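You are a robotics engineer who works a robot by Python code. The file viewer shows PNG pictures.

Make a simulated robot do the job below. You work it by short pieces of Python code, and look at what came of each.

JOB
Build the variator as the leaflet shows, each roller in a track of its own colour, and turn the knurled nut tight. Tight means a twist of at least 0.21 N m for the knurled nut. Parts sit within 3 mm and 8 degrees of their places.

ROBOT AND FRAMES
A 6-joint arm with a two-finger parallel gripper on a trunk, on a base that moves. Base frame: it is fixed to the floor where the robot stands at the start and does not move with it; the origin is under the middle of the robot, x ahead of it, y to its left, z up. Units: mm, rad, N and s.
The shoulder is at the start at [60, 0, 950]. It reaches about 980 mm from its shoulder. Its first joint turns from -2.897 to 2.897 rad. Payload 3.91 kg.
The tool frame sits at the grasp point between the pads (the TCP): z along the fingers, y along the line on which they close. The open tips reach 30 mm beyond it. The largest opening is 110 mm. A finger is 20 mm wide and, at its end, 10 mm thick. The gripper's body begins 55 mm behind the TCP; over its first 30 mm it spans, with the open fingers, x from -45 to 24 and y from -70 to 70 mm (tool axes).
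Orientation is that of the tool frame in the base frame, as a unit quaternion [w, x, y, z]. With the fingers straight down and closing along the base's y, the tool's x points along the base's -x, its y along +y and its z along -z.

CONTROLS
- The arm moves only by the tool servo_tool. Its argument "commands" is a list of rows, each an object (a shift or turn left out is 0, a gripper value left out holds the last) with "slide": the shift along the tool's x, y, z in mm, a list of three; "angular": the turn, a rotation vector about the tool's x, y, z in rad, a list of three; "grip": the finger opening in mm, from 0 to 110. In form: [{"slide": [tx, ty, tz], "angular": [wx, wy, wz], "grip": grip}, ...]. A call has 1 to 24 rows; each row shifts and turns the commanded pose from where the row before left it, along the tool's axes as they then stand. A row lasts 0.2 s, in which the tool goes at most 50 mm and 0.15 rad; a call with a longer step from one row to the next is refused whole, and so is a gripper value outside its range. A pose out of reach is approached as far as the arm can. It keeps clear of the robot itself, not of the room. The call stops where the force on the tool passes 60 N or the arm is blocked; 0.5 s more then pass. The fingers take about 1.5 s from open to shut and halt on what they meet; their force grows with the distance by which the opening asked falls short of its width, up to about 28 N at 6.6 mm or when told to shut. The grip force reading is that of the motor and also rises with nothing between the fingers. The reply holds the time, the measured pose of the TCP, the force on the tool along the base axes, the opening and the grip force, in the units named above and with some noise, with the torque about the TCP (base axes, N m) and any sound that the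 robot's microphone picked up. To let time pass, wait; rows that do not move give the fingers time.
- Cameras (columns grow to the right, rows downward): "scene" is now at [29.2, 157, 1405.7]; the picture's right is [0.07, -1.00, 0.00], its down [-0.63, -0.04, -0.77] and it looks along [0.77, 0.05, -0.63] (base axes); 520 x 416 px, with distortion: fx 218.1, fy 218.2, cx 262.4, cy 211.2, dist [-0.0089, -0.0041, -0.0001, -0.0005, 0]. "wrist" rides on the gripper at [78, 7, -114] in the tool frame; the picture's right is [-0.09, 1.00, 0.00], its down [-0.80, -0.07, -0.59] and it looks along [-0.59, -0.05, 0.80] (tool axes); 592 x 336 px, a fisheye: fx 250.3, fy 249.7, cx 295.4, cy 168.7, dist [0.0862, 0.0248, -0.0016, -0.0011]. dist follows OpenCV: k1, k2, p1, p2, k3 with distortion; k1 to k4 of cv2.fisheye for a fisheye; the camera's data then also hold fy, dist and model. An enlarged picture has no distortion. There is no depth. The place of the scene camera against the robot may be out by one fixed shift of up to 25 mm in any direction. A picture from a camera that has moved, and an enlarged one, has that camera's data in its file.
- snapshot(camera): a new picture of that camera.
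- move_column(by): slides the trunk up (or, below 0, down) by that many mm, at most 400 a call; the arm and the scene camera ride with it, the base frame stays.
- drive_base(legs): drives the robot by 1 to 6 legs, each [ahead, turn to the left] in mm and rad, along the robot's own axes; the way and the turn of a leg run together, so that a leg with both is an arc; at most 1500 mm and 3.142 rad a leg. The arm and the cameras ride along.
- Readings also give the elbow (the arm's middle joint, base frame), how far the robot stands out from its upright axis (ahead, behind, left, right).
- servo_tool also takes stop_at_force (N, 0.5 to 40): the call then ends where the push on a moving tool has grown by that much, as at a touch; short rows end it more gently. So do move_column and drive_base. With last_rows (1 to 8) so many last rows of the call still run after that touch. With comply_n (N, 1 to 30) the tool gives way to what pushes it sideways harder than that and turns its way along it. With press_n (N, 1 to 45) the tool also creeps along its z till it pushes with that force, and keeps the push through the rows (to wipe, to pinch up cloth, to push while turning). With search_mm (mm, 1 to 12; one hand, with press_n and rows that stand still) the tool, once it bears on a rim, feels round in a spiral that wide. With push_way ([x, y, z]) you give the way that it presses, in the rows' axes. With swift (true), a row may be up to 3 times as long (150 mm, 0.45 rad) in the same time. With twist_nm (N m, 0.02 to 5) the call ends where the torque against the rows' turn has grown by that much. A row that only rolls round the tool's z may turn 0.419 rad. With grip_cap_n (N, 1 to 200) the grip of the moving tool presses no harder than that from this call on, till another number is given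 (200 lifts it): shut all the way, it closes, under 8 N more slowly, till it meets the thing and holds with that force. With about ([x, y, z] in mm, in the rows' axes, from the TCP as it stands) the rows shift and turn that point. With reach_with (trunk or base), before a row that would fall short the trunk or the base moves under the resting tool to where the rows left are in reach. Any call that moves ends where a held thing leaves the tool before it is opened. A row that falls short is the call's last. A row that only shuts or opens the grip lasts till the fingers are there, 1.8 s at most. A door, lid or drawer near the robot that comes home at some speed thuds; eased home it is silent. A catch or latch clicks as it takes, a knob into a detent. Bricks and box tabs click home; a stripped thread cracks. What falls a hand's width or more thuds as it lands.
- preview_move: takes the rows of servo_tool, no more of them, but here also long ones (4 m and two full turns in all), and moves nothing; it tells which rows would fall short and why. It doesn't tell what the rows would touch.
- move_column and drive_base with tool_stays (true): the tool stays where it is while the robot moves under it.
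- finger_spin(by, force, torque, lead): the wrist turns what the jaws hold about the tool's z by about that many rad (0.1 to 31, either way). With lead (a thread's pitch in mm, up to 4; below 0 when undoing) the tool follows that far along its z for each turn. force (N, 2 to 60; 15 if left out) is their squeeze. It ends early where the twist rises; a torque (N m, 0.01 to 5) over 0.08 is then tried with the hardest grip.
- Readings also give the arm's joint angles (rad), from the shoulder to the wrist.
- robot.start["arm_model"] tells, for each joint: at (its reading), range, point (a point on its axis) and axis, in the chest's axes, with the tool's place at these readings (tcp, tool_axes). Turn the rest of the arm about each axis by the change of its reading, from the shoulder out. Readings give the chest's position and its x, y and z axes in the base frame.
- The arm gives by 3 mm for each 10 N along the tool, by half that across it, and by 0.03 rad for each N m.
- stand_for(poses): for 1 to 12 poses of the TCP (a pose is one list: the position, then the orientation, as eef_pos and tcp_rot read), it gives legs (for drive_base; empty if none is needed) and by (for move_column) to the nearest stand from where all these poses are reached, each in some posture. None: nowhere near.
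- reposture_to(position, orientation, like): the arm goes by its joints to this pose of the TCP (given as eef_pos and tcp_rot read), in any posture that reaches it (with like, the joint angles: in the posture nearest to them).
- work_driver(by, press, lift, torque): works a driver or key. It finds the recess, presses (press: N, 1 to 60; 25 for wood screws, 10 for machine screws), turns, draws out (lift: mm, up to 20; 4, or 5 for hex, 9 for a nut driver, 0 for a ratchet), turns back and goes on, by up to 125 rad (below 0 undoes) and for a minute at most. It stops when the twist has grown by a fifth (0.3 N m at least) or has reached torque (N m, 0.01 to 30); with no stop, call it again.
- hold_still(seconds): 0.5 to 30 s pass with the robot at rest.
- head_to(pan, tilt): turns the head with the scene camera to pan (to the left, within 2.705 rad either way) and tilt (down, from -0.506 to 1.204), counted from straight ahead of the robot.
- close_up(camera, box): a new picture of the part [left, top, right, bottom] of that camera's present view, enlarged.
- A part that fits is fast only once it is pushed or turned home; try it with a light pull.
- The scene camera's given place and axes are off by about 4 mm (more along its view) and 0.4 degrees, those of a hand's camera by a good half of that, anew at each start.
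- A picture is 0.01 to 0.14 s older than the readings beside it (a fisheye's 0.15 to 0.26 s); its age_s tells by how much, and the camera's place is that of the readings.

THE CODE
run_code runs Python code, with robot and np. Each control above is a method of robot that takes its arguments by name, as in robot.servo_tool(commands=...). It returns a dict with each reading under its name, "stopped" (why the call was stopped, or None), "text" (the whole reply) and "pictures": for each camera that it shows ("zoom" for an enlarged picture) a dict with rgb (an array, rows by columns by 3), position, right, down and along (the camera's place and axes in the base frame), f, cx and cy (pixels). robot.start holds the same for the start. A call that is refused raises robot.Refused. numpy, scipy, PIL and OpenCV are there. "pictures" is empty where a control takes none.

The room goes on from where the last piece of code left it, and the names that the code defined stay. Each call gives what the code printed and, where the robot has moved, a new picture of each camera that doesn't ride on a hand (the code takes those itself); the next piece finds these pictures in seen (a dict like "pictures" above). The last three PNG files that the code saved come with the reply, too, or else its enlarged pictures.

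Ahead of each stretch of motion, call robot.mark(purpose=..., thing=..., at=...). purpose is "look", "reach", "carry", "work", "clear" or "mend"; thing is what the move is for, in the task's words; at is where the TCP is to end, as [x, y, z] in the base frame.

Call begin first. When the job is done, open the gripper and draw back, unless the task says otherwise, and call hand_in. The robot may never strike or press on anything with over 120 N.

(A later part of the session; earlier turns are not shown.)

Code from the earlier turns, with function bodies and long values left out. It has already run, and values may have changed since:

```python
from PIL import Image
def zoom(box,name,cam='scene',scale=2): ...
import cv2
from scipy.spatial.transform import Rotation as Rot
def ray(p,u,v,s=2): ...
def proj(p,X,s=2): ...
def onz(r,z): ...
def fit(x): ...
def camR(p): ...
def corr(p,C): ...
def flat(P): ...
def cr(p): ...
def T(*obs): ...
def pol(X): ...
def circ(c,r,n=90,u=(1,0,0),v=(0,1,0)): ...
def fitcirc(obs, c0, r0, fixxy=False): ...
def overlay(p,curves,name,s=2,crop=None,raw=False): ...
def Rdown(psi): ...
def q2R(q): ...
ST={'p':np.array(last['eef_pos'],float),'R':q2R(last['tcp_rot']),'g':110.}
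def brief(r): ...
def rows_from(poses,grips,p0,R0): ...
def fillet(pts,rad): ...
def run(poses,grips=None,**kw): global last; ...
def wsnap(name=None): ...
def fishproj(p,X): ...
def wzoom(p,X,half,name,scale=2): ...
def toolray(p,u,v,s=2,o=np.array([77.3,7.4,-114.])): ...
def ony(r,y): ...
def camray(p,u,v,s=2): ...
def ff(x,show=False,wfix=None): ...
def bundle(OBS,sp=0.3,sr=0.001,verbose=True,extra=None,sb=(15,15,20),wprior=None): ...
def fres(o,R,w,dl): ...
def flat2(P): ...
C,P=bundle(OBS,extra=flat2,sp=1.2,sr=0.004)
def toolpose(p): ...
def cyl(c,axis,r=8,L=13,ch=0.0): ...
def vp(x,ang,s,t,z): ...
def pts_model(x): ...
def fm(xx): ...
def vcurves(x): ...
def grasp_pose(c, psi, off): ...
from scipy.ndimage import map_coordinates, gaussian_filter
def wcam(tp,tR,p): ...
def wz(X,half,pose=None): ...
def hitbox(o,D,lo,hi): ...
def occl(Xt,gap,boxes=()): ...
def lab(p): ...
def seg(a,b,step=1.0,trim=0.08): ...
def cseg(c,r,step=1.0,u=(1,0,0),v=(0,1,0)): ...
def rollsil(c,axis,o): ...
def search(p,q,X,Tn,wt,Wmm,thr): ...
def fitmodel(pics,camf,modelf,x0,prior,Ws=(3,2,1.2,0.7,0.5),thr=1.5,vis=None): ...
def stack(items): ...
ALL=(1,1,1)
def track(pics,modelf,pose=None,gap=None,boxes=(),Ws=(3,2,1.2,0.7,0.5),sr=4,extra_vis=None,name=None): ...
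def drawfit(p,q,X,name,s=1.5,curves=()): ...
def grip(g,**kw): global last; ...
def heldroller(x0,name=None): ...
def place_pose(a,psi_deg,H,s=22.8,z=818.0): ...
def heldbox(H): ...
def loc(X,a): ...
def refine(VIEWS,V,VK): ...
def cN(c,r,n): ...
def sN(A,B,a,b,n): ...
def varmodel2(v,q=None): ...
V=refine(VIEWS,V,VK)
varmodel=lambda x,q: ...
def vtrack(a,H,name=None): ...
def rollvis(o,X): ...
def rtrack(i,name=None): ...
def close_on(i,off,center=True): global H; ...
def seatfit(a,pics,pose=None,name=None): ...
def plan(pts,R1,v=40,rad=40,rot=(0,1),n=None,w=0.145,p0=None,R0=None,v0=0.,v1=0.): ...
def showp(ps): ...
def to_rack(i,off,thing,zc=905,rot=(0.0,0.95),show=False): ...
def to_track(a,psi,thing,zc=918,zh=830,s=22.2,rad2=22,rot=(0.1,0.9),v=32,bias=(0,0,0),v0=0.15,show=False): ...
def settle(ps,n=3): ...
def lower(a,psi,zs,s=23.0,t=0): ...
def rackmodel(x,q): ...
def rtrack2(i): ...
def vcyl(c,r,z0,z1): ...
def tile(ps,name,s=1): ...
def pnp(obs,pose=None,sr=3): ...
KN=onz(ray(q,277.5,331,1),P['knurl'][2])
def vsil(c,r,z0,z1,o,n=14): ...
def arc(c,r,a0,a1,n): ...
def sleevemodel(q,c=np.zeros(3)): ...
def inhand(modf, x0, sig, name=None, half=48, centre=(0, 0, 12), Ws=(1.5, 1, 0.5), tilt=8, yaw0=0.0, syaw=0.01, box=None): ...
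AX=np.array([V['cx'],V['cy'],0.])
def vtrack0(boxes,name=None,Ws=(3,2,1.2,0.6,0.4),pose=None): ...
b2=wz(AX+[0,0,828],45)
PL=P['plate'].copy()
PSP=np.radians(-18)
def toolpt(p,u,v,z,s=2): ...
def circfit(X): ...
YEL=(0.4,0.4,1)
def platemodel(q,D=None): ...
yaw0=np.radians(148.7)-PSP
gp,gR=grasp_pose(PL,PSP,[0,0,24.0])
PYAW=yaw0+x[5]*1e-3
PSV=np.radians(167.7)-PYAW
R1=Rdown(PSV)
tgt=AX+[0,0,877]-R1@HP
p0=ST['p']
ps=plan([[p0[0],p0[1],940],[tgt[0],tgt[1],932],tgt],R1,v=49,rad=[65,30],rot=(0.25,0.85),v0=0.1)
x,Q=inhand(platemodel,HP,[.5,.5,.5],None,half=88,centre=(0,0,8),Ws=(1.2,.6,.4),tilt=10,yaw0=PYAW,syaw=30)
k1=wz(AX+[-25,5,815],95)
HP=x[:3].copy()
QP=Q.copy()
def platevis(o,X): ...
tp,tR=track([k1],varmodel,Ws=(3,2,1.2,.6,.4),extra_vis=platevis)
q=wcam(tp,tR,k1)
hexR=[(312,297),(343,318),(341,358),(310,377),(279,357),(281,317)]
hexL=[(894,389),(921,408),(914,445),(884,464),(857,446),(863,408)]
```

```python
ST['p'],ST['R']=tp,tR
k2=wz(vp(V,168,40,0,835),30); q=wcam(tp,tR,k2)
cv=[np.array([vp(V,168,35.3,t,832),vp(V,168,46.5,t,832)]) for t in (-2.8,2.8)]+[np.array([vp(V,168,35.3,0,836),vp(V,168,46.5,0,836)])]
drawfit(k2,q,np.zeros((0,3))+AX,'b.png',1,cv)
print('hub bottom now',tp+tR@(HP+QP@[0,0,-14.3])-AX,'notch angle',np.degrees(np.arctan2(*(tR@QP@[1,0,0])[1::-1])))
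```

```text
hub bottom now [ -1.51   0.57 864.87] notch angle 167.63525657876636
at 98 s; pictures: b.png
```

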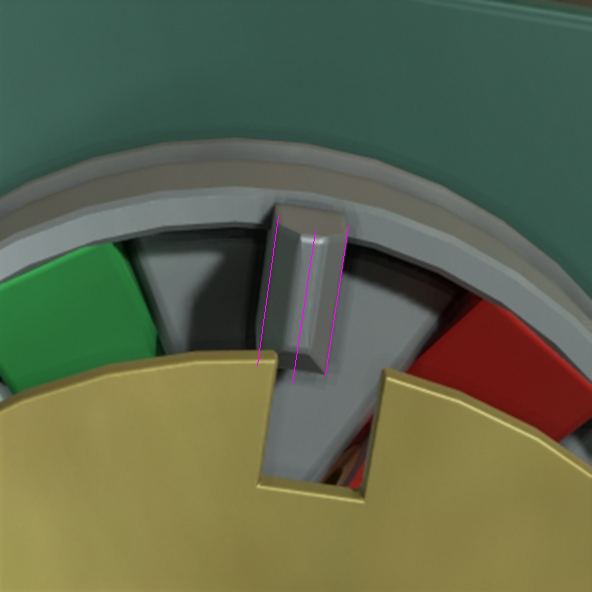

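```python
ST['p']=tp-np.array([0.1,0.2,0])
ps=[(AX+[0,0,z]-R1@HP,R1) for z in (876,872,868,864,858,852,847,844,842.3)]
r=run(settle(ps,2),stop_at_force=7)
x,Q=inhand(platemodel,HP,[.5,.5,.5],None,half=88,centre=(0,0,8),Ws=(1.2,.6,.4),tilt=10,yaw0=PYAW,syaw=30)
k1=wz(AX+[-15,3,820],105); 
tp,tR=track([k1],varmodel,Ws=(2,1.2,.6,.4),extra_vis=platevis,name='a.png'); print('hub top',tp+tR@x[:3]-AX); ST['p'],ST['R']=tp,tR
zz=zoom([238,212,274,241],'c.png',scale=1.5)
```

```text
{'time_s': 100.7, 'stopped': None, 'eef_pos': [854.1, 496.8, 866.2], 'tcp_rot': [0.001, -0.009, 1.0, -0.001], 'ft_force': [-0.1, -0.9, 0.0], 'moment': [-0.04, -0.01, -0.01], 'finger_gap': 29.1, 'gripper_force': 27.9}
  >> ['mean force: [-0.61, -1.05, 0.81]', "joints allow a turn about the tool's z of: [2.618, -3.316]"]
  rows 11 meas-cmd [-1.53 -1.15  0.52] [-1.98 -2.02 -0.12]
in hand [-0.4  -0.09 23.22 -2.3   0.59  4.85] sd [0.1  0.11 0.2  6.21 4.1  4.66] 190 0.08
track d [ 0.04  0.51 -0.33 -0.15  0.22 -0.21] sd [0.17 0.19 0.36 3.7  3.94 3.83] n 102 med 0.03
hub top [  0.11   0.47 842.12]
c.png 14.37 times; it has an f, cx and cy of its own 3134.0 351.5 -11.3 (417, 520, 3)
at 101 s; pictures: scene, a.png, c.png
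```

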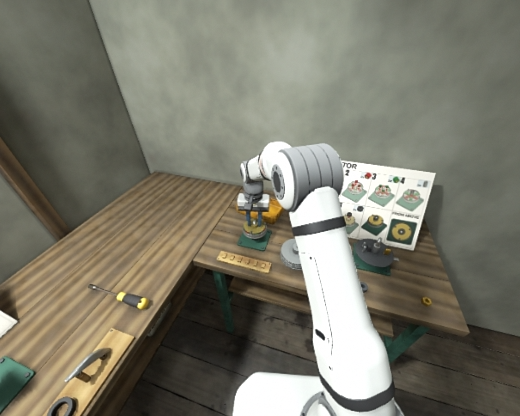

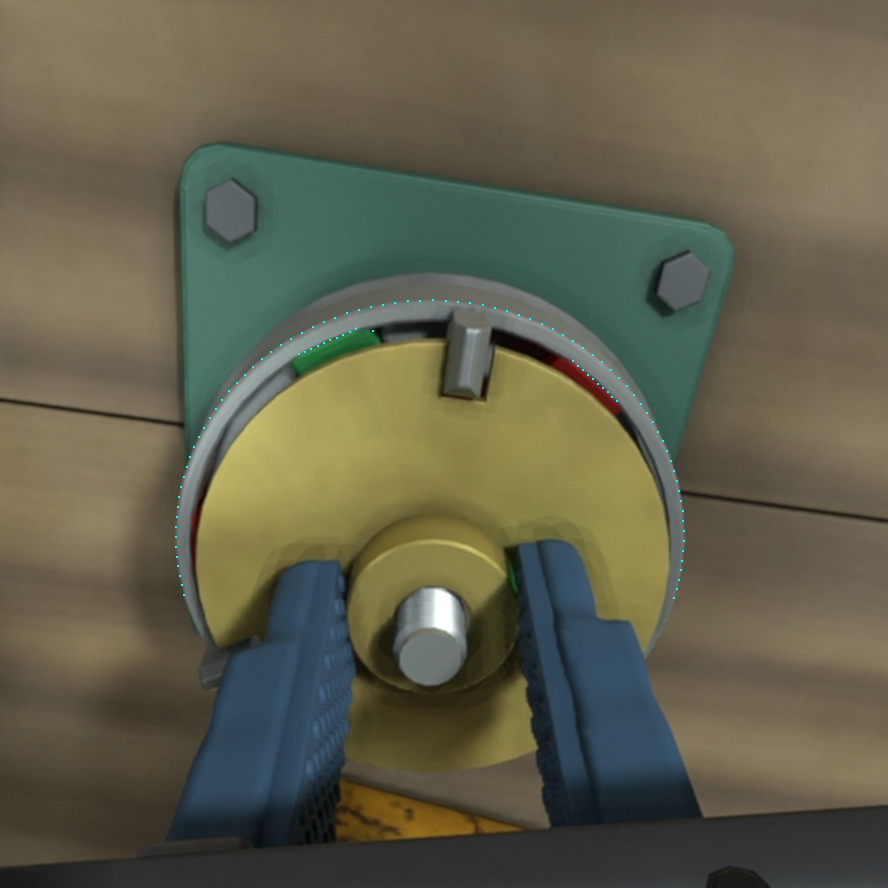

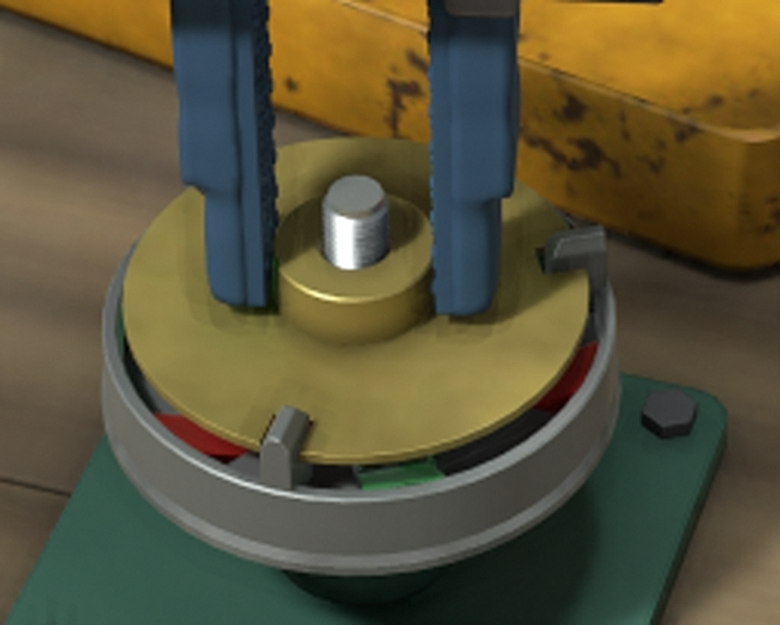

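```python
robot.mark(purpose='clear',thing='ramp plate (yellow, with three notches)',at=(ST['p']+[0,0,50]).tolist())
grip(44)
p0=ST['p']; PSN=np.radians(0); R1=Rdown(PSN)
up=[(p0+[0,0,dz],ST['R']) for dz in (6,21)]
ps=up+plan([[p0[0],p0[1],922],[KN[0],KN[1],912],[KN[0],KN[1],826]],R1,v=48,rad=[26,65],rot=(0.1,0.8),p0=up[-1][0],v0=0.5)
showp(ps); print(len(ps))
robot.mark(purpose='reach',thing='knurled nut',at=[KN[0],KN[1],794])
run(settle(ps,3))
def nutmodel(q,r=16.1,h=14.3):
    o=q['position']; it,a0,da=vsil(np.zeros(3),r,-h+.5,-.5,o,6)
    it=[(a,ALL) for a in it]+[(cN([0,0,-0.3],r,110),ALL),(arc([0,0,-h+.3],r,a0-da,a0+da,40),ALL),(cN([0,0,-0.3],6.3,40),ALL)]
    return stack(it)
g2=wz(KN,45); Image.fromarray(np.asarray(g2['rgb']).astype(np.uint8)).resize((1184,1184),Image.LANCZOS).save('a.png')
zz=zoom([238,212,274,241],'c.png',scale=1.5)
```

```text
{'time_s': 101.5, 'stopped': None, 'eef_pos': [852.6, 498.0, 864.9], 'tcp_rot': [0.0, -0.009, 1.0, -0.001], 'ft_force': [0.0, -0.2, 0.3], 'moment': [-0.02, 0.0, -0.02], 'finger_gap': 44.2, 'gripper_force': 0.0}
  >> ['mean force: [-0.01, -0.24, 0.04]', "joints allow a turn about the tool's z of: [2.618, -3.316]"]
856 498 871 (1); 856 498 886 (1); 854 495 912 (1); 840 469 921 (1); 822 435 920 (1); 802 396 919 (1); 780 354 918 (1); 758 311 917 (1); 736 269 916 (0); 714 227 915 (0); 691 184 914 (0); 670 143 906 (0); 658 121 876 (0); 656 117 848 (-0); 656 117 831 (-0); 656 117 826 (-0)
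16
{'time_s': 105.3, 'stopped': None, 'eef_pos': [657.6, 115.5, 825.2], 'tcp_rot': [0.002, -0.001, 1.0, 0.0], 'ft_force': [0.1, -0.2, -0.2], 'moment': [0.01, 0.02, -0.03], 'finger_gap': 44.2, 'gripper_force': 0.1}
  >> ['mean force: [0.13, -0.06, -0.24]', "joints allow a turn about the tool's z of: [3.316, -2.618]"]
  rows 19 meas-cmd [ 1.14 -1.78 -0.8 ] [ 0. -4.  2.]
c.png 14.37 times; it has an f, cx and cy of its own 3134.0 351.5 -11.3 (417, 520, 3)
at 105 s; pictures: scene, a.png, c.png
```

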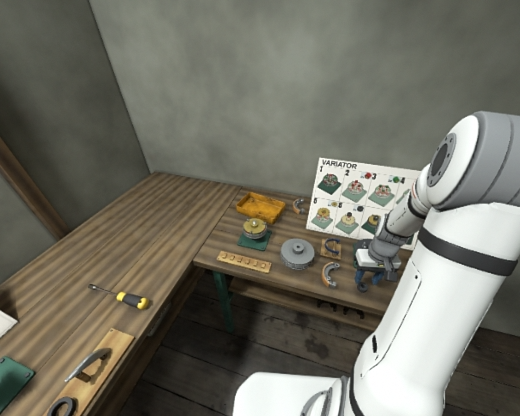

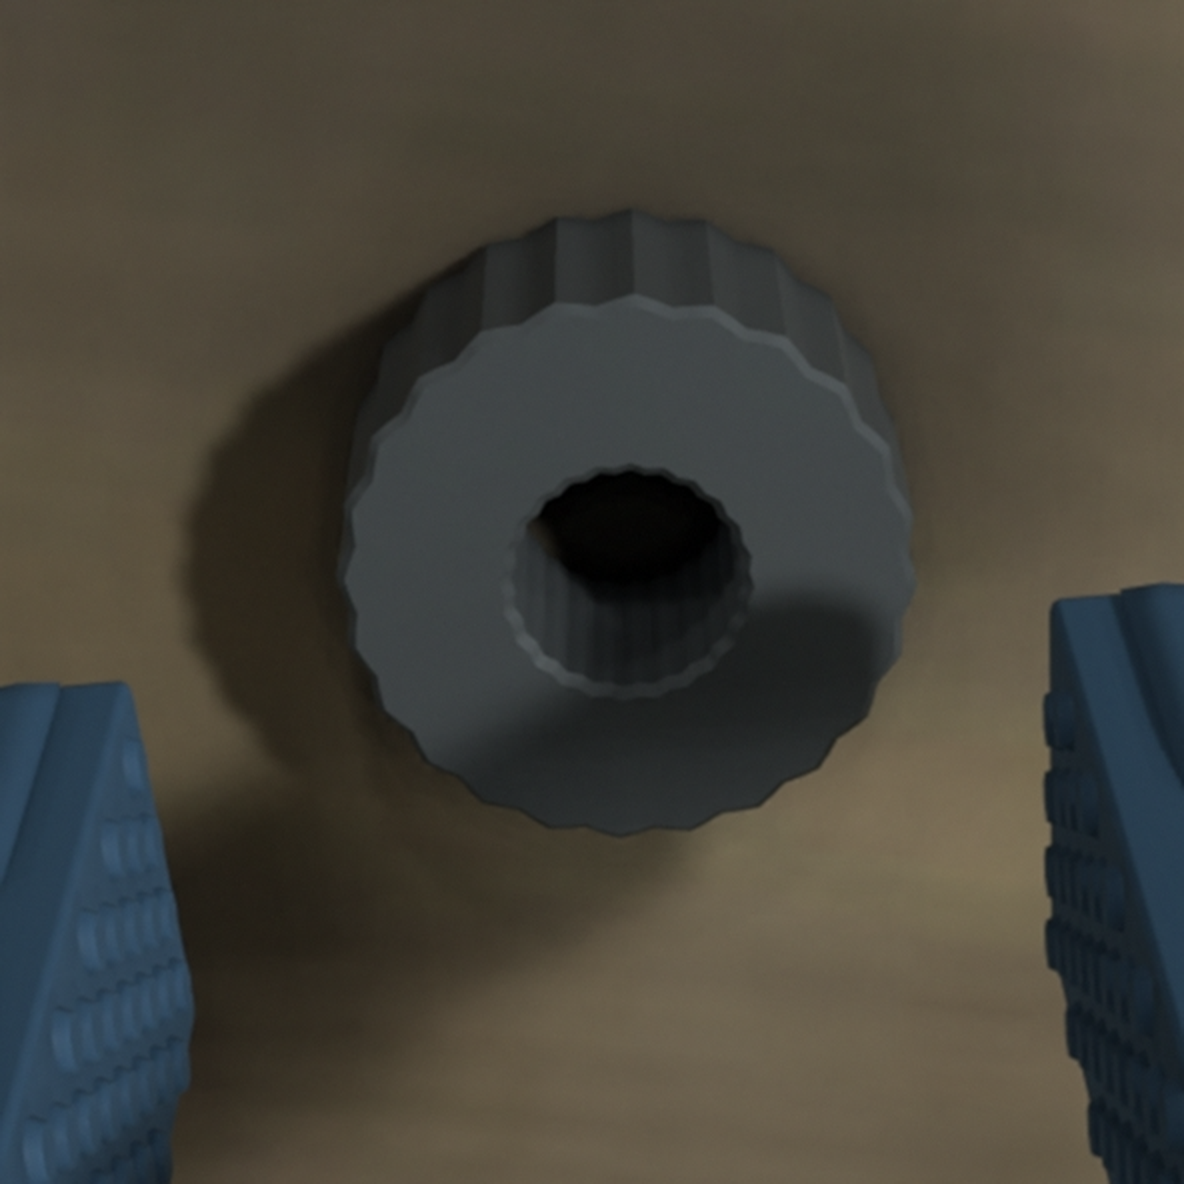

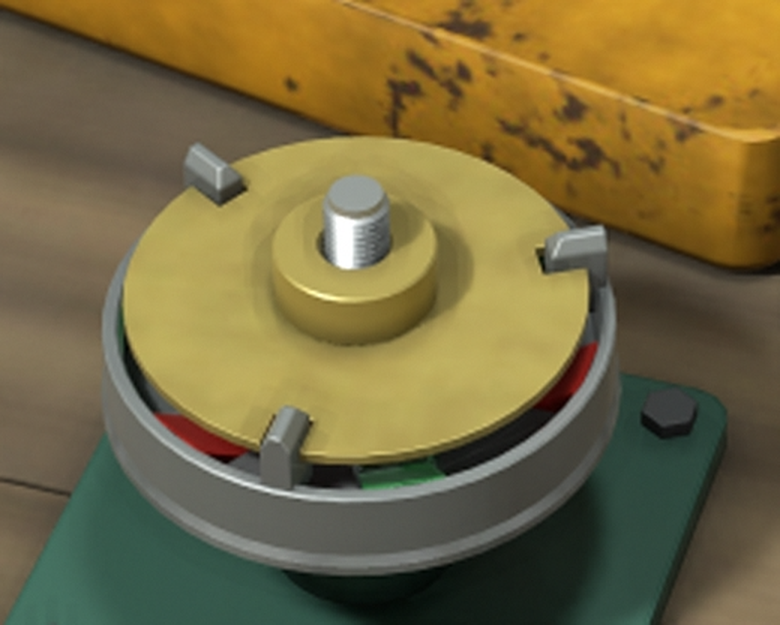

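```python
x,Q=inhand(nutmodel,[1.5,1,53],[2,2,1.2],None,half=45,centre=(0,0,5),Ws=(2.5,1.5,.8),tilt=4)
qq=wcam(AX+[1.8,0.13,859.17],Rot.from_rotvec([0,5.4e-3,0]).as_matrix()@Rdown(np.radians(-12.05)),b2)
zs=np.arange(838,854,0.05); Lm=cv2.cvtColor(np.asarray(b2['rgb']).astype(np.uint8),cv2.COLOR_RGB2GRAY).astype(float)
for da in (-45,-30,30,45):
    a=np.radians(168+da); X=AX+np.stack([6*np.cos(a)+0*zs,6*np.sin(a)+0*zs,zs],1); uv=proj(qq,X,1)
    pr=map_coordinates(Lm,[uv[:,1],uv[:,0]],order=1); pr=pr-gaussian_filter(pr,20); m=(zs>842.5)&(zs<852.5)
    ps_=np.arange(0.8,3,0.01); amp=[np.sum(pr[m]*np.hanning(m.sum())*np.exp(2j*np.pi*zs[m]/p)) for p in ps_]; j=np.argmax(np.abs(amp)); print(da,'pitch %.2f'%ps_[j],'amp %.0f'%abs(amp[j]),'phase %.2f'%np.angle(np.sum(pr[m]*np.hanning(m.sum())*np.exp(2j*np.pi*(zs[m]-847)/ps_[j]))))
```

```text
in hand [ 2.36  1.63 52.8  -0.13  0.33  0.  ] sd [0.21 0.07 0.49 3.84 3.77 0.01] 201 0.17
-45 pitch 1.50 amp 297 phase 2.11
-30 pitch 0.80 amp 6 phase -1.12
30 pitch 0.80 amp 41 phase 1.31
45 pitch 1.49 amp 393 phase 1.74
at 105 s; pictures: 265_zoom.png
```

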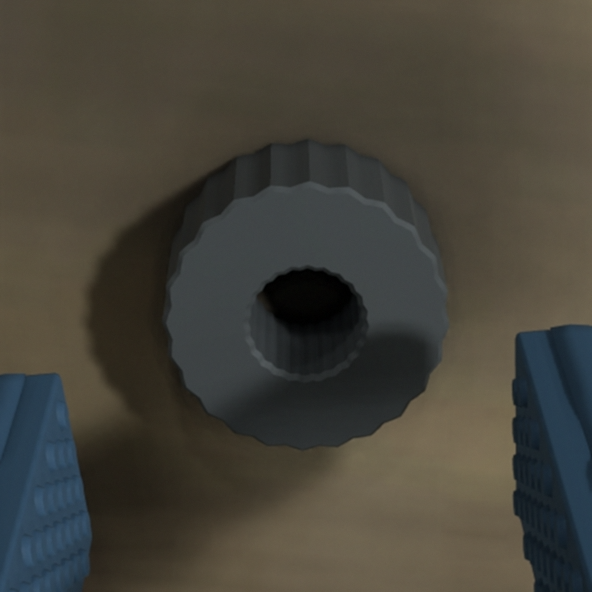

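```python
ST['p']=KN-ST['R']@x[:3]
gp,gR=grasp_pose(KN,PSN,[-0.3,0,22.2])
run(settle(plan([gp+[0,0,14],gp],gR,v=12,rad=10),2))
x,Q=inhand(nutmodel,[-0.3,0,22.2],[1.5,1.5,0.8],'b.png',half=50,centre=(0,0,5),Ws=(2,1.2,.8),tilt=4)
if abs(x[0]+0.4)<1.1 and abs(x[1])<1.5 and 20<x[2]<24:
    ST['p']=KN-ST['R']@x[:3]
    r=robot.servo_tool(commands=[{'grip':0},{}]); last=r; brief(r)
    x,Q=inhand(nutmodel,x[:3],[1.,1.,.5],'a.png',half=50,centre=(0,0,5),Ws=(1.5,1,.8),tilt=4)
```

```text
{'time_s': 106.6, 'stopped': None, 'eef_pos': [654.7, 116.6, 794.8], 'tcp_rot': [0.002, -0.001, 1.0, 0.0], 'ft_force': [0.2, -0.9, -0.6], 'moment': [0.02, -0.01, 0.03], 'finger_gap': 44.2, 'gripper_force': 0.2}
  >> ['mean force: [-0.23, -0.09, 0.23]', "joints allow a turn about the tool's z of: [3.316, -2.618]"]
  rows 6 meas-cmd [-1.46 -0.68 -0.44] [-0. -4.  2.]
in hand [-0.51  0.6  21.73 -0.55  0.39  0.  ] sd [0.22 0.08 0.4  3.83 3.74 0.01] 193 0.17
{'time_s': 107.6, 'stopped': None, 'eef_pos': [654.8, 116.2, 793.7], 'tcp_rot': [0.002, -0.001, 1.0, 0.0], 'ft_force': [-0.5, -0.3, 1.2], 'moment': [-0.01, -0.01, 0.0], 'finger_gap': 30.7, 'gripper_force': 28.0}
  >> ['mean force: [-0.14, 0.15, 0.09]', "joints allow a turn about the tool's z of: [3.316, -2.618]"]
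in hand [-1.46 -0.12 21.2   0.1  -0.02  0.  ] sd [0.2  0.08 0.35 3.84 3.74 0.01] 164 0.15
at 108 s; pictures: scene, b.png, a.png
```

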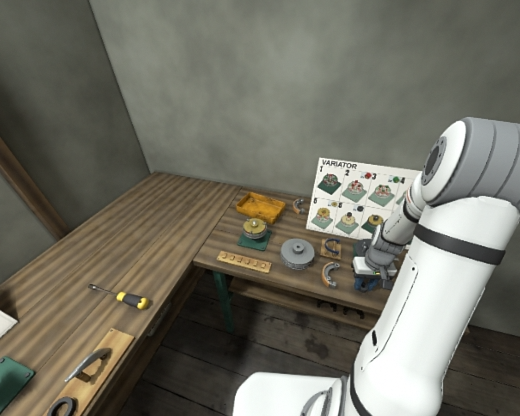

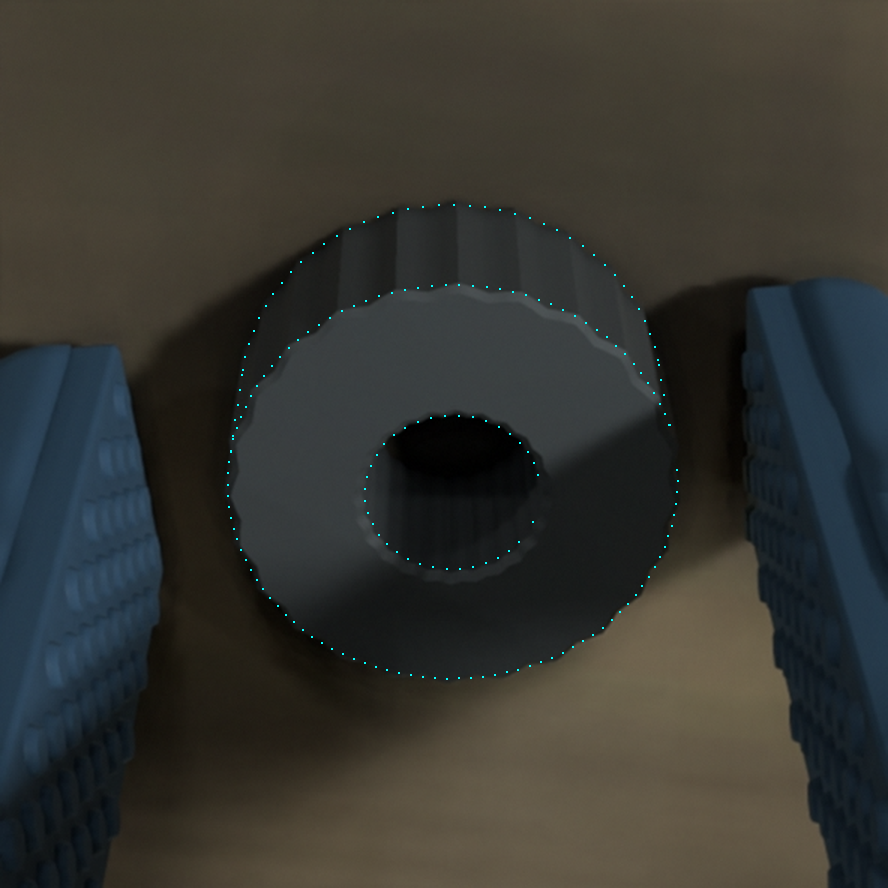

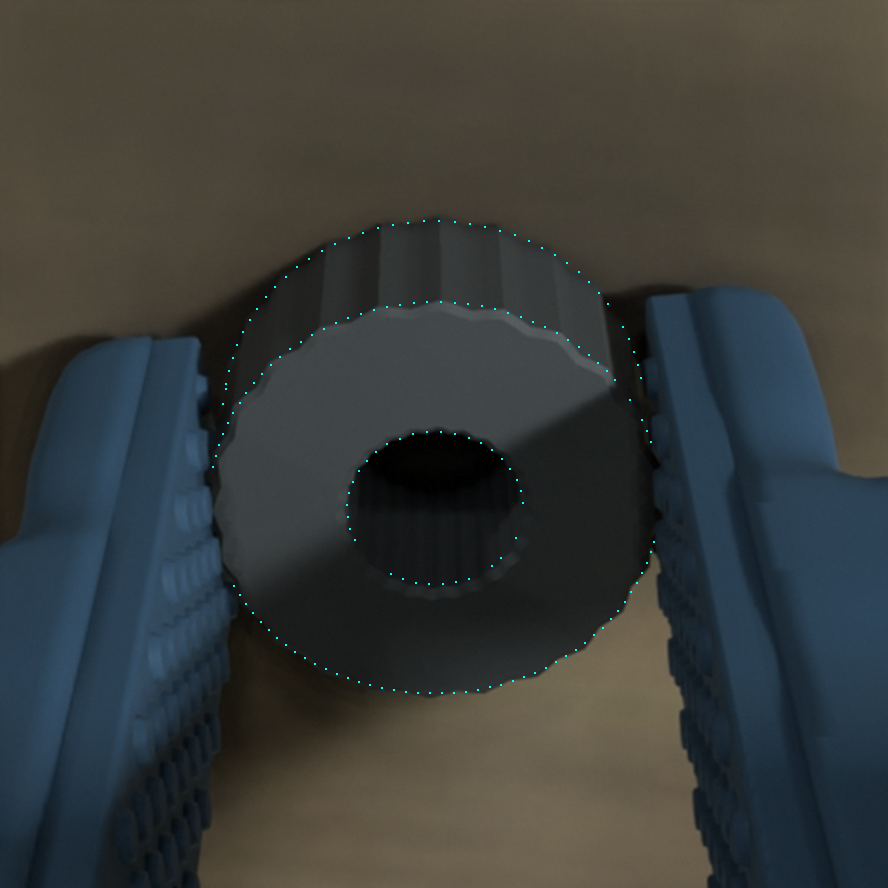

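```python
HN=x[:3].copy(); PSS=np.radians(30); R1=Rdown(PSS)
tgt=AX+[0,0,875]-R1@HN; p0=ST['p']
ps=plan([[p0[0],p0[1],915],[tgt[0],tgt[1],925],tgt],R1,v=48,rad=[75,28],rot=(0.2,0.85),v0=0.1)
showp(ps); print(len(ps))
robot.mark(purpose='carry',thing='knurled nut',at=(AX+[0,0,889]).tolist())
run(settle(ps,3))
x,Q=inhand(nutmodel,HN,[.6,.5,.4],None,half=50,centre=(0,0,5),Ws=(1.5,1,.8),tilt=6)
PZ=842.1
def asmmodel(x,q):
    X,Tn,wt=varmodel2(V); o=q['position']; t=(PZ-12-o[2])/(X[:,2]-o[2]); Y=o+(X-o)*t[:,None]
    m=(np.hypot(*(Y-AX)[:,:2].T)>44.2)&(X[:,2]<830)
    it=[((X[m],Tn[m]),ALL)]
    for k in range(3):
        a=np.radians(47.7+120*k); it.append((arc(AX+[0,0,PZ-12],42.7,a+0.15,a+2*np.pi/3-0.15,45),YEL))
    for nm,ph,off in (('boltNR',51,[0,0.2,0]),('boltNL',55.3,[0.4,0.5,0])):
        Hx=[P[nm]+off+5.55*np.array([np.cos(np.radians(ph+60*i)),np.sin(np.radians(ph+60*i)),0]) for i in range(7)]
        it+=[(sN(Hx[i],Hx[i+1],.2,.8,4),ALL) for i in range(6)]
    return stack(it)
def atrack(boxes=(),name=None,Ws=(3,2,1.2,.6,.4),pose=None):
    k1=wz(AX+[0,0,822],100,pose)
    tp,tR=track([k1],asmmodel,pose,boxes=boxes,Ws=Ws,name=name); ST['p'],ST['R']=tp,tR
    print('tcp-ax',tp-AX,'tilt',tR[:2,2]*1e3,'yaw %.2f'%np.degrees(np.arctan2(-tR[1,0],-tR[0,0]))); return k1
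NB=[(HN+[-16.5,-16.5,-.5],HN+[16.5,16.5,15])]
k1=atrack(NB,'a.png'); print('nut bottom',ST['p']+ST['R']@(x[:3]+Q@[0,0,-14.3])-AX)
```

```text
656 117 804 (-0); 656 117 822 (-0); 656 117 849 (-0); 660 125 884 (1); 676 155 911 (4); 697 196 917 (7); 719 238 918 (10); 741 280 919 (14); 763 322 920 (17); 785 363 921 (20); 807 405 923 (24); 827 444 924 (27); 843 475 924 (30); 853 493 915 (30); 855 497 901 (30); 855 497 896 (30)
16
{'time_s': 111.5, 'stopped': None, 'eef_pos': [851.2, 496.2, 895.8], 'tcp_rot': [0.0, -0.26, 0.966, 0.0], 'ft_force': [0.3, 0.3, -1.5], 'moment': [0.01, 0.02, 0.02], 'finger_gap': 30.7, 'gripper_force': 27.8}
  >> ['mean force: [-0.18, -0.06, -1.3]', "joints allow a turn about the tool's z of: [3.142, -2.793]"]
  rows 19 meas-cmd [-3.44 -1.08 -0.4 ] [0.   0.   2.24]
in hand [-1.46 -0.12 21.08 -1.14  0.33  0.  ] sd [0.17 0.09 0.3  5.51 5.19 0.01] 148 0.16
track d [-2.05  0.19 -1.19  3.25 -2.12  2.14] sd [0.18 0.19 0.25 2.28 2.12 2.09] n 246 med 0.12
tcp-ax [ -3.37  -0.44 895.02] tilt [2.12 3.25] yaw 30.12
nut bottom [ -1.97   0.29 859.65]
at 112 s; pictures: scene, a.png
```

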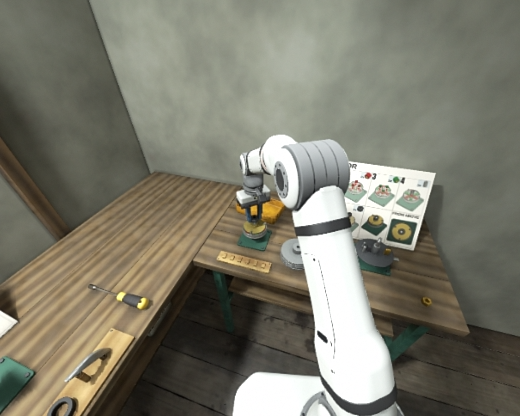

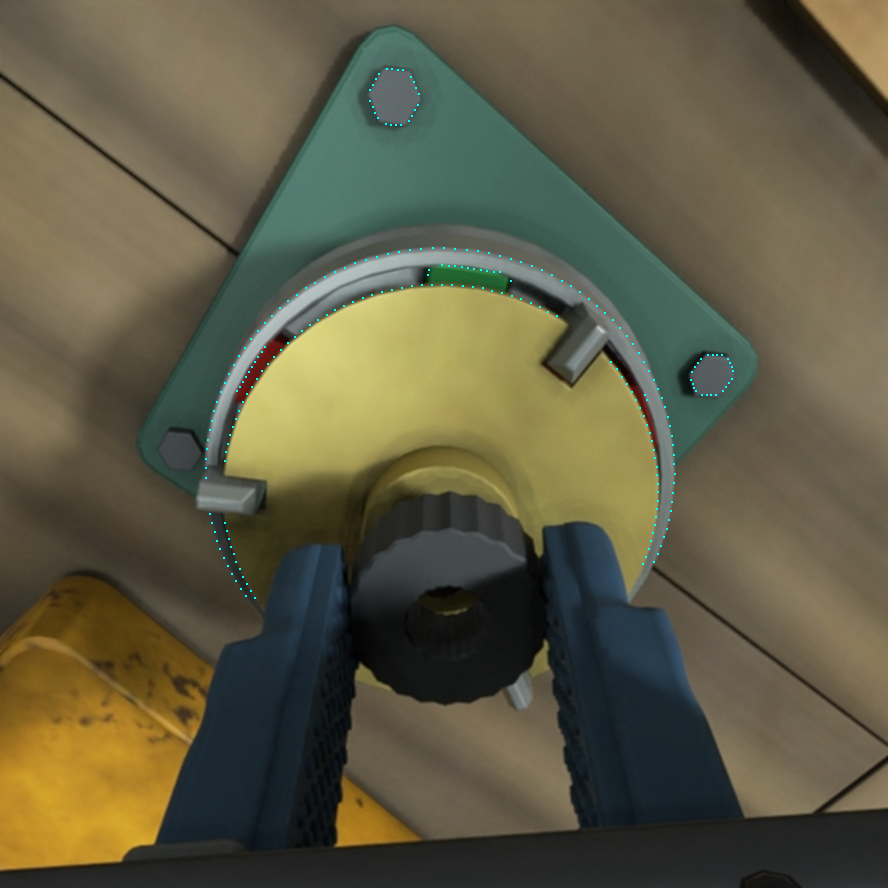

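```python
HN=x[:3].copy(); R1=Rdown(PSS)
ps=[(AX+[0.1,0,z+14.3]-R1@HN,R1) for z in (858,856.3,854.8,853.5,852.4,851.4,850.4,849.4,848.4)]
r=run(ps,stop_at_force=4)
pose=(np.array(r['eef_pos'])+[1.8,1.5,0],R1)
k1=atrack(NB,'a.png',pose=pose)
x,Q=inhand(nutmodel,HN,[.6,.5,.4],None,half=50,centre=(0,0,5),Ws=(1.5,1,.8),tilt=10)
print('nut bottom',ST['p']+ST['R']@(x[:3]+Q@[0,0,-14.3])-AX)
zz=zoom([238,206,274,235],'c.png',scale=1.5)
```

```text
{'time_s': 113.7, 'stopped': None, 'eef_pos': [854.3, 496.0, 884.5], 'tcp_rot': [0.0, -0.259, 0.966, -0.002], 'ft_force': [-0.1, -3.1, 0.4], 'moment': [-0.06, 0.01, 0.0], 'finger_gap': 30.7, 'gripper_force': 28.1}
  >> ["joints allow a turn about the tool's z of: [3.142, -2.793]"]
  rows 9 meas-cmd [-0.44 -1.28  0.72] [-3.86 -1.04  0.31]
track d [-1.46 -0.13  1.43  1.49 -2.2   2.44] sd [0.16 0.16 0.23 2.22 2.12 2.14] n 247 med 0.12
tcp-ax [ -1.32  -0.54 885.93] tilt [2.2  1.49] yaw 30.14
in hand [-1.38 -0.12 20.93 -2.42  1.74 -0.  ] sd [0.17 0.09 0.3  7.99 7.2  0.01] 154 0.16
nut bottom [  0.     0.07 850.7 ]
c.png 14.41 times; it has an f, cx and cy of its own 3143.3 351.8 74.5 (417, 520, 3)
at 114 s; pictures: scene, a.png, c.png
```

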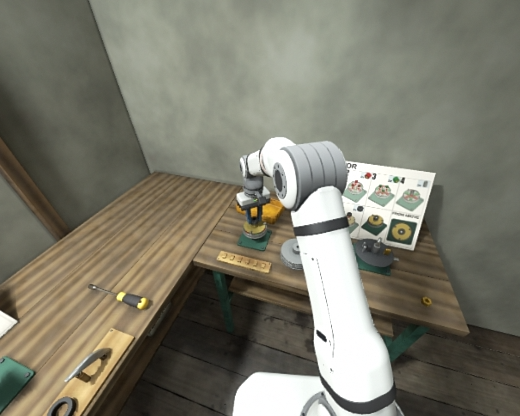

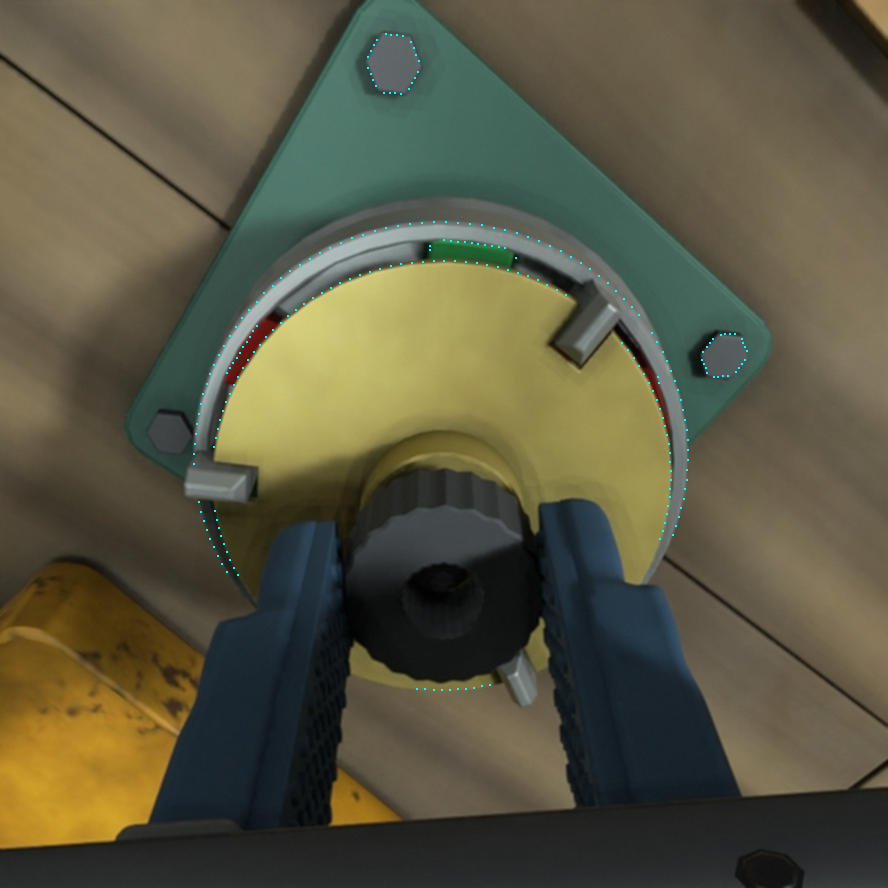

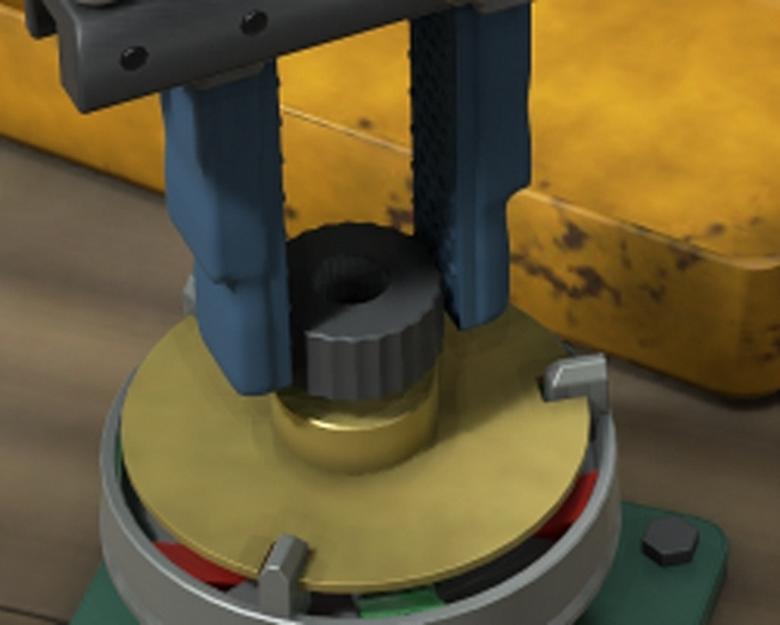

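```python
robot.mark(purpose='work',thing='knurled nut',at=(AX+[0,0,877]).tolist())
r=robot.servo_tool(commands=[{}]*4,press_n=4); last=r; brief(r)
k1=atrack(NB,None,Ws=(2,1.2,.6,.4))
x,Q=inhand(nutmodel,HN,[.6,.5,.4],None,half=50,centre=(0,0,5),Ws=(1.5,1,.8),tilt=10)
print('nut bottom',ST['p']+ST['R']@(x[:3]+Q@[0,0,-14.3])-AX)
zz=zoom([238,206,274,235],'c.png',scale=1.5)
```

```text
{'time_s': 114.6, 'stopped': None, 'eef_pos': [852.6, 496.3, 883.6], 'tcp_rot': [0.0, -0.259, 0.966, -0.002], 'ft_force': [-1.4, -5.5, 1.9], 'moment': [-0.09, 0.03, 0.01], 'finger_gap': 30.7, 'gripper_force': 28.4}
  >> ['mean force: [-0.3, -4.29, 1.29]', "joints allow a turn about the tool's z of: [3.142, -2.793]"]
track d [-0.13 -0.61 -2.27  0.95 -0.37  1.07] sd [0.15 0.16 0.22 2.2  1.96 2.02] n 247 med 0.12
tcp-ax [ -1.45  -1.15 883.66] tilt [2.57 2.45] yaw 30.20
in hand [-1.22 -0.13 20.91 -1.1   1.92 -0.  ] sd [0.18 0.09 0.31 8.02 7.29 0.01] 152 0.16
nut bottom [ -0.26  -0.59 848.45]
c.png 14.41 times; it has an f, cx and cy of its own 3143.3 351.8 74.5 (417, 520, 3)
at 115 s; pictures: scene, c.png
```

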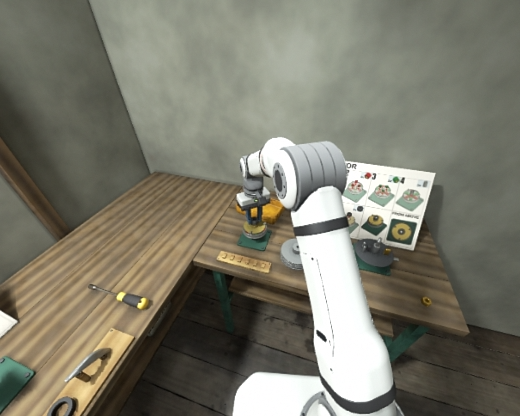

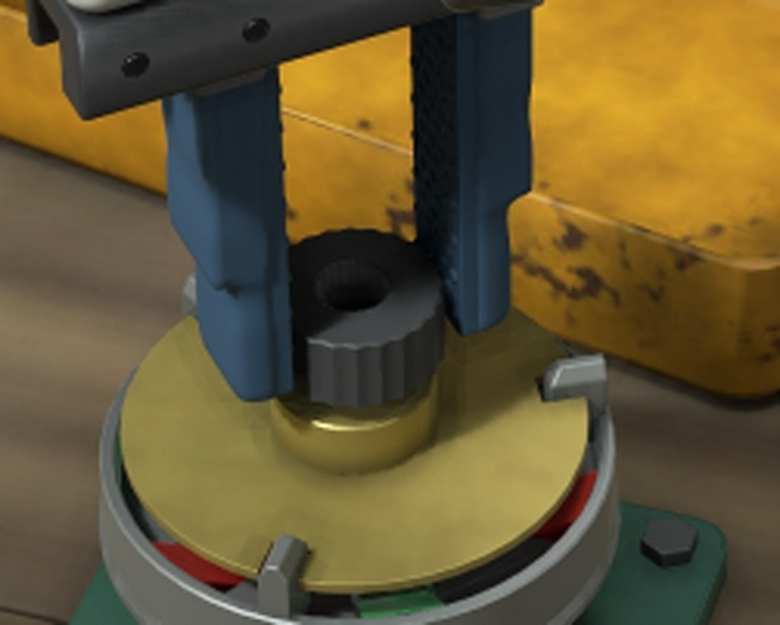

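```python
d=ST['R'].T@np.array([0.3,-0.7,0])
r=robot.servo_tool(commands=[{'slide':[float(d[0]),float(d[1]),0]},{},{}],press_n=4); last=r; brief(r)
k1=atrack(NB,None,Ws=(2,1.2,.6,.4))
x,Q=inhand(nutmodel,HN,[.6,.5,.4],None,half=50,centre=(0,0,5),Ws=(1.5,1,.8),tilt=10)
print('nut bottom',ST['p']+ST['R']@(x[:3]+Q@[0,0,-14.3])-AX)
```

```text
{'time_s': 115.4, 'stopped': None, 'eef_pos': [852.6, 496.2, 883.6], 'tcp_rot': [0.001, -0.259, 0.966, -0.002], 'ft_force': [-0.4, -2.9, 3.3], 'moment': [-0.1, 0.01, -0.01], 'finger_gap': 30.7, 'gripper_force': 28.1}
  >> ['mean force: [-0.05, -2.78, 2.77]', "joints allow a turn about the tool's z of: [3.142, -2.793]"]
track d [ 0.01 -0.04  0.01  1.22 -0.15  0.83] sd [0.15 0.16 0.23 2.19 1.97 2.01] n 247 med 0.12
tcp-ax [ -1.44  -1.19 883.67] tilt [2.72 3.67] yaw 30.25
in hand [-1.23 -0.11 20.91 -1.01  1.67  0.  ] sd [0.17 0.09 0.31 8.02 7.28 0.01] 155 0.17
nut bottom [ -0.24  -0.56 848.46]
at 115 s; pictures: scene, 286_zoom.png, 287_zoom.png
```

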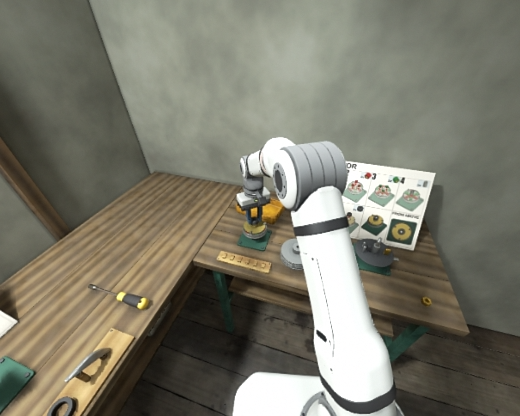

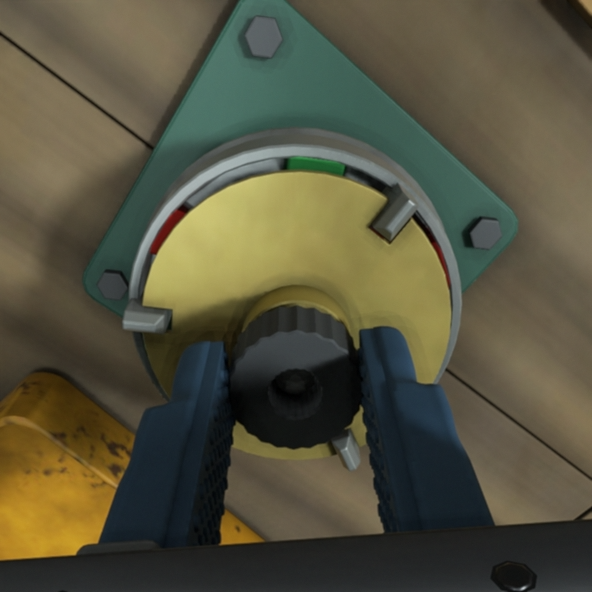

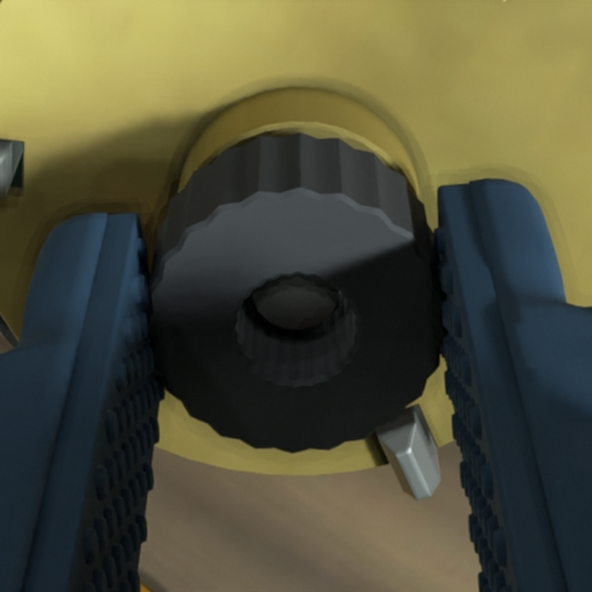

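```python
r=robot.finger_spin(by=31,lead=1.5,torque=0.3,force=15); last=r; print(r['text'])
zz=zoom([238,206,274,235],'c.png',scale=1.5)
```

```text
time_s: 175.6
eef_pos: [854.0, 495.0, 879.1]
tcp_rot: [-0.005, 0.908, 0.418, -0.001]
ft_force: [0.3, 0.1, -0.3]
mean force: [-0.15, -0.16, -0.61]
moment: [-0.01, -0.01, -0.01]
finger_gap: 48.0
gripper_force: 0.2
joint angles: [-0.368, 0.667, 0.0, 1.44, 0.014, 1.037, 2.651]
elbow: [543.4, 367.2, 1240.0]
trunk travel left (down, up): [-375.0, 235.0]
robot x, y, heading: [225.1, 266.0, 0.013]
stands out: [715.0, 260.0, 300.0, 263.0]
chest position: [224.7, 265.3, 950.8]
chest axes: [[0.9999, 0.0113, -0.0002], [-0.0113, 0.9999, -0.0001], [0.0002, 0.0001, 1.0]]
head pan, tilt: [0.066, 0.686]
fingers rolled: 18.5
strokes: 7
c.png 14.41 times; it has an f, cx and cy of its own 3143.3 351.8 74.5 (417, 520, 3)
at 176 s; pictures: scene, c.png
```

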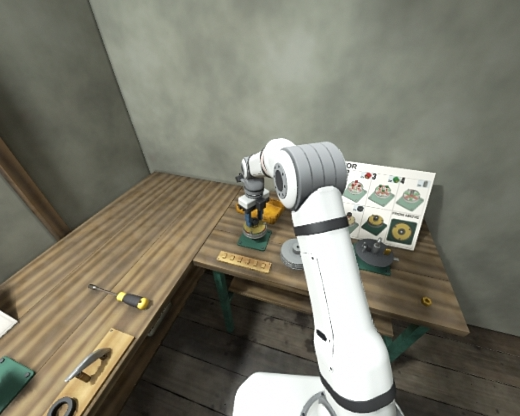

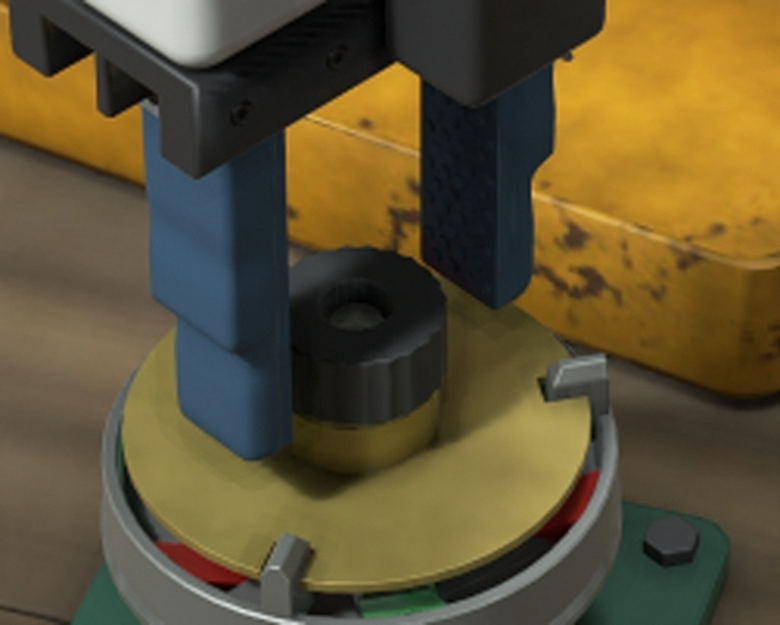

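```python
print({k:v for k,v in r.items() if k in ('stopped','fingers rolled','strokes')}, [k for k in r])
def measure(name=None):
    Rm=q2R(last['tcp_rot']); psi=np.arctan2(-Rm[1,0],-Rm[0,0]); pose=(np.array(last['eef_pos'])+[1.5,1.5,0],Rdown(psi))
    ST['p'],ST['R']=pose
    h=ST['R'].T@(AX+[0,0,857.5]-ST['p'])
    k1=atrack([(h+[-17,-17,-2],h+[17,17,15])],name)
    best=None
    for zt in (859,857.7,856.4):
        h=ST['R'].T@(AX+[0,-0.3,zt]-ST['p'])
        x,Q=inhand(nutmodel,h,[.5,.5,2],'b.png',half=50,centre=(0,0,5),Ws=(1.5,1,.8),tilt=4)
        print('nut top',ST['p']+ST['R']@x[:3]-AX)
    return x
x=measure('a.png')
```

```text
{'stopped': None, 'fingers rolled': 18.5, 'strokes': 7} ['stopped', 'text', 'time_s', 'eef_pos', 'tcp_rot', 'ft_force', 'mean force', 'moment', 'finger_gap', 'gripper_force', 'joint angles', 'elbow', 'trunk travel left (down, up)', 'robot x, y, heading', 'stands out', 'chest position', 'chest axes', 'head pan, tilt', 'fingers rolled', 'strokes', 'pictures']
track d [ 0.85  1.59  0.34  4.36  0.47 -0.63] sd [0.17 0.18 0.21 2.76 2.89 2.82] n 245 med 0.13
tcp-ax [  0.39   0.18 879.44] tilt [-0.47  4.36] yaw -130.60
in hand [-0.19 -0.16 20.3   0.49  0.33 -0.  ] sd [0.21 0.07 0.4  3.84 3.75 0.01] 179 0.15
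nut top [  0.14   0.23 859.14]
in hand [-0.23 -0.14 20.41  0.74  0.27 -0.  ] sd [0.22 0.07 0.4  3.84 3.76 0.01] 180 0.16
nut top [  0.12   0.19 859.03]
in hand [-0.27 -0.2  20.54  0.78  0.26 -0.  ] sd [0.21 0.07 0.4  3.85 3.75 0.01] 180 0.15
nut top [  0.05   0.19 858.9 ]
at 176 s; pictures: a.png, b.png
```

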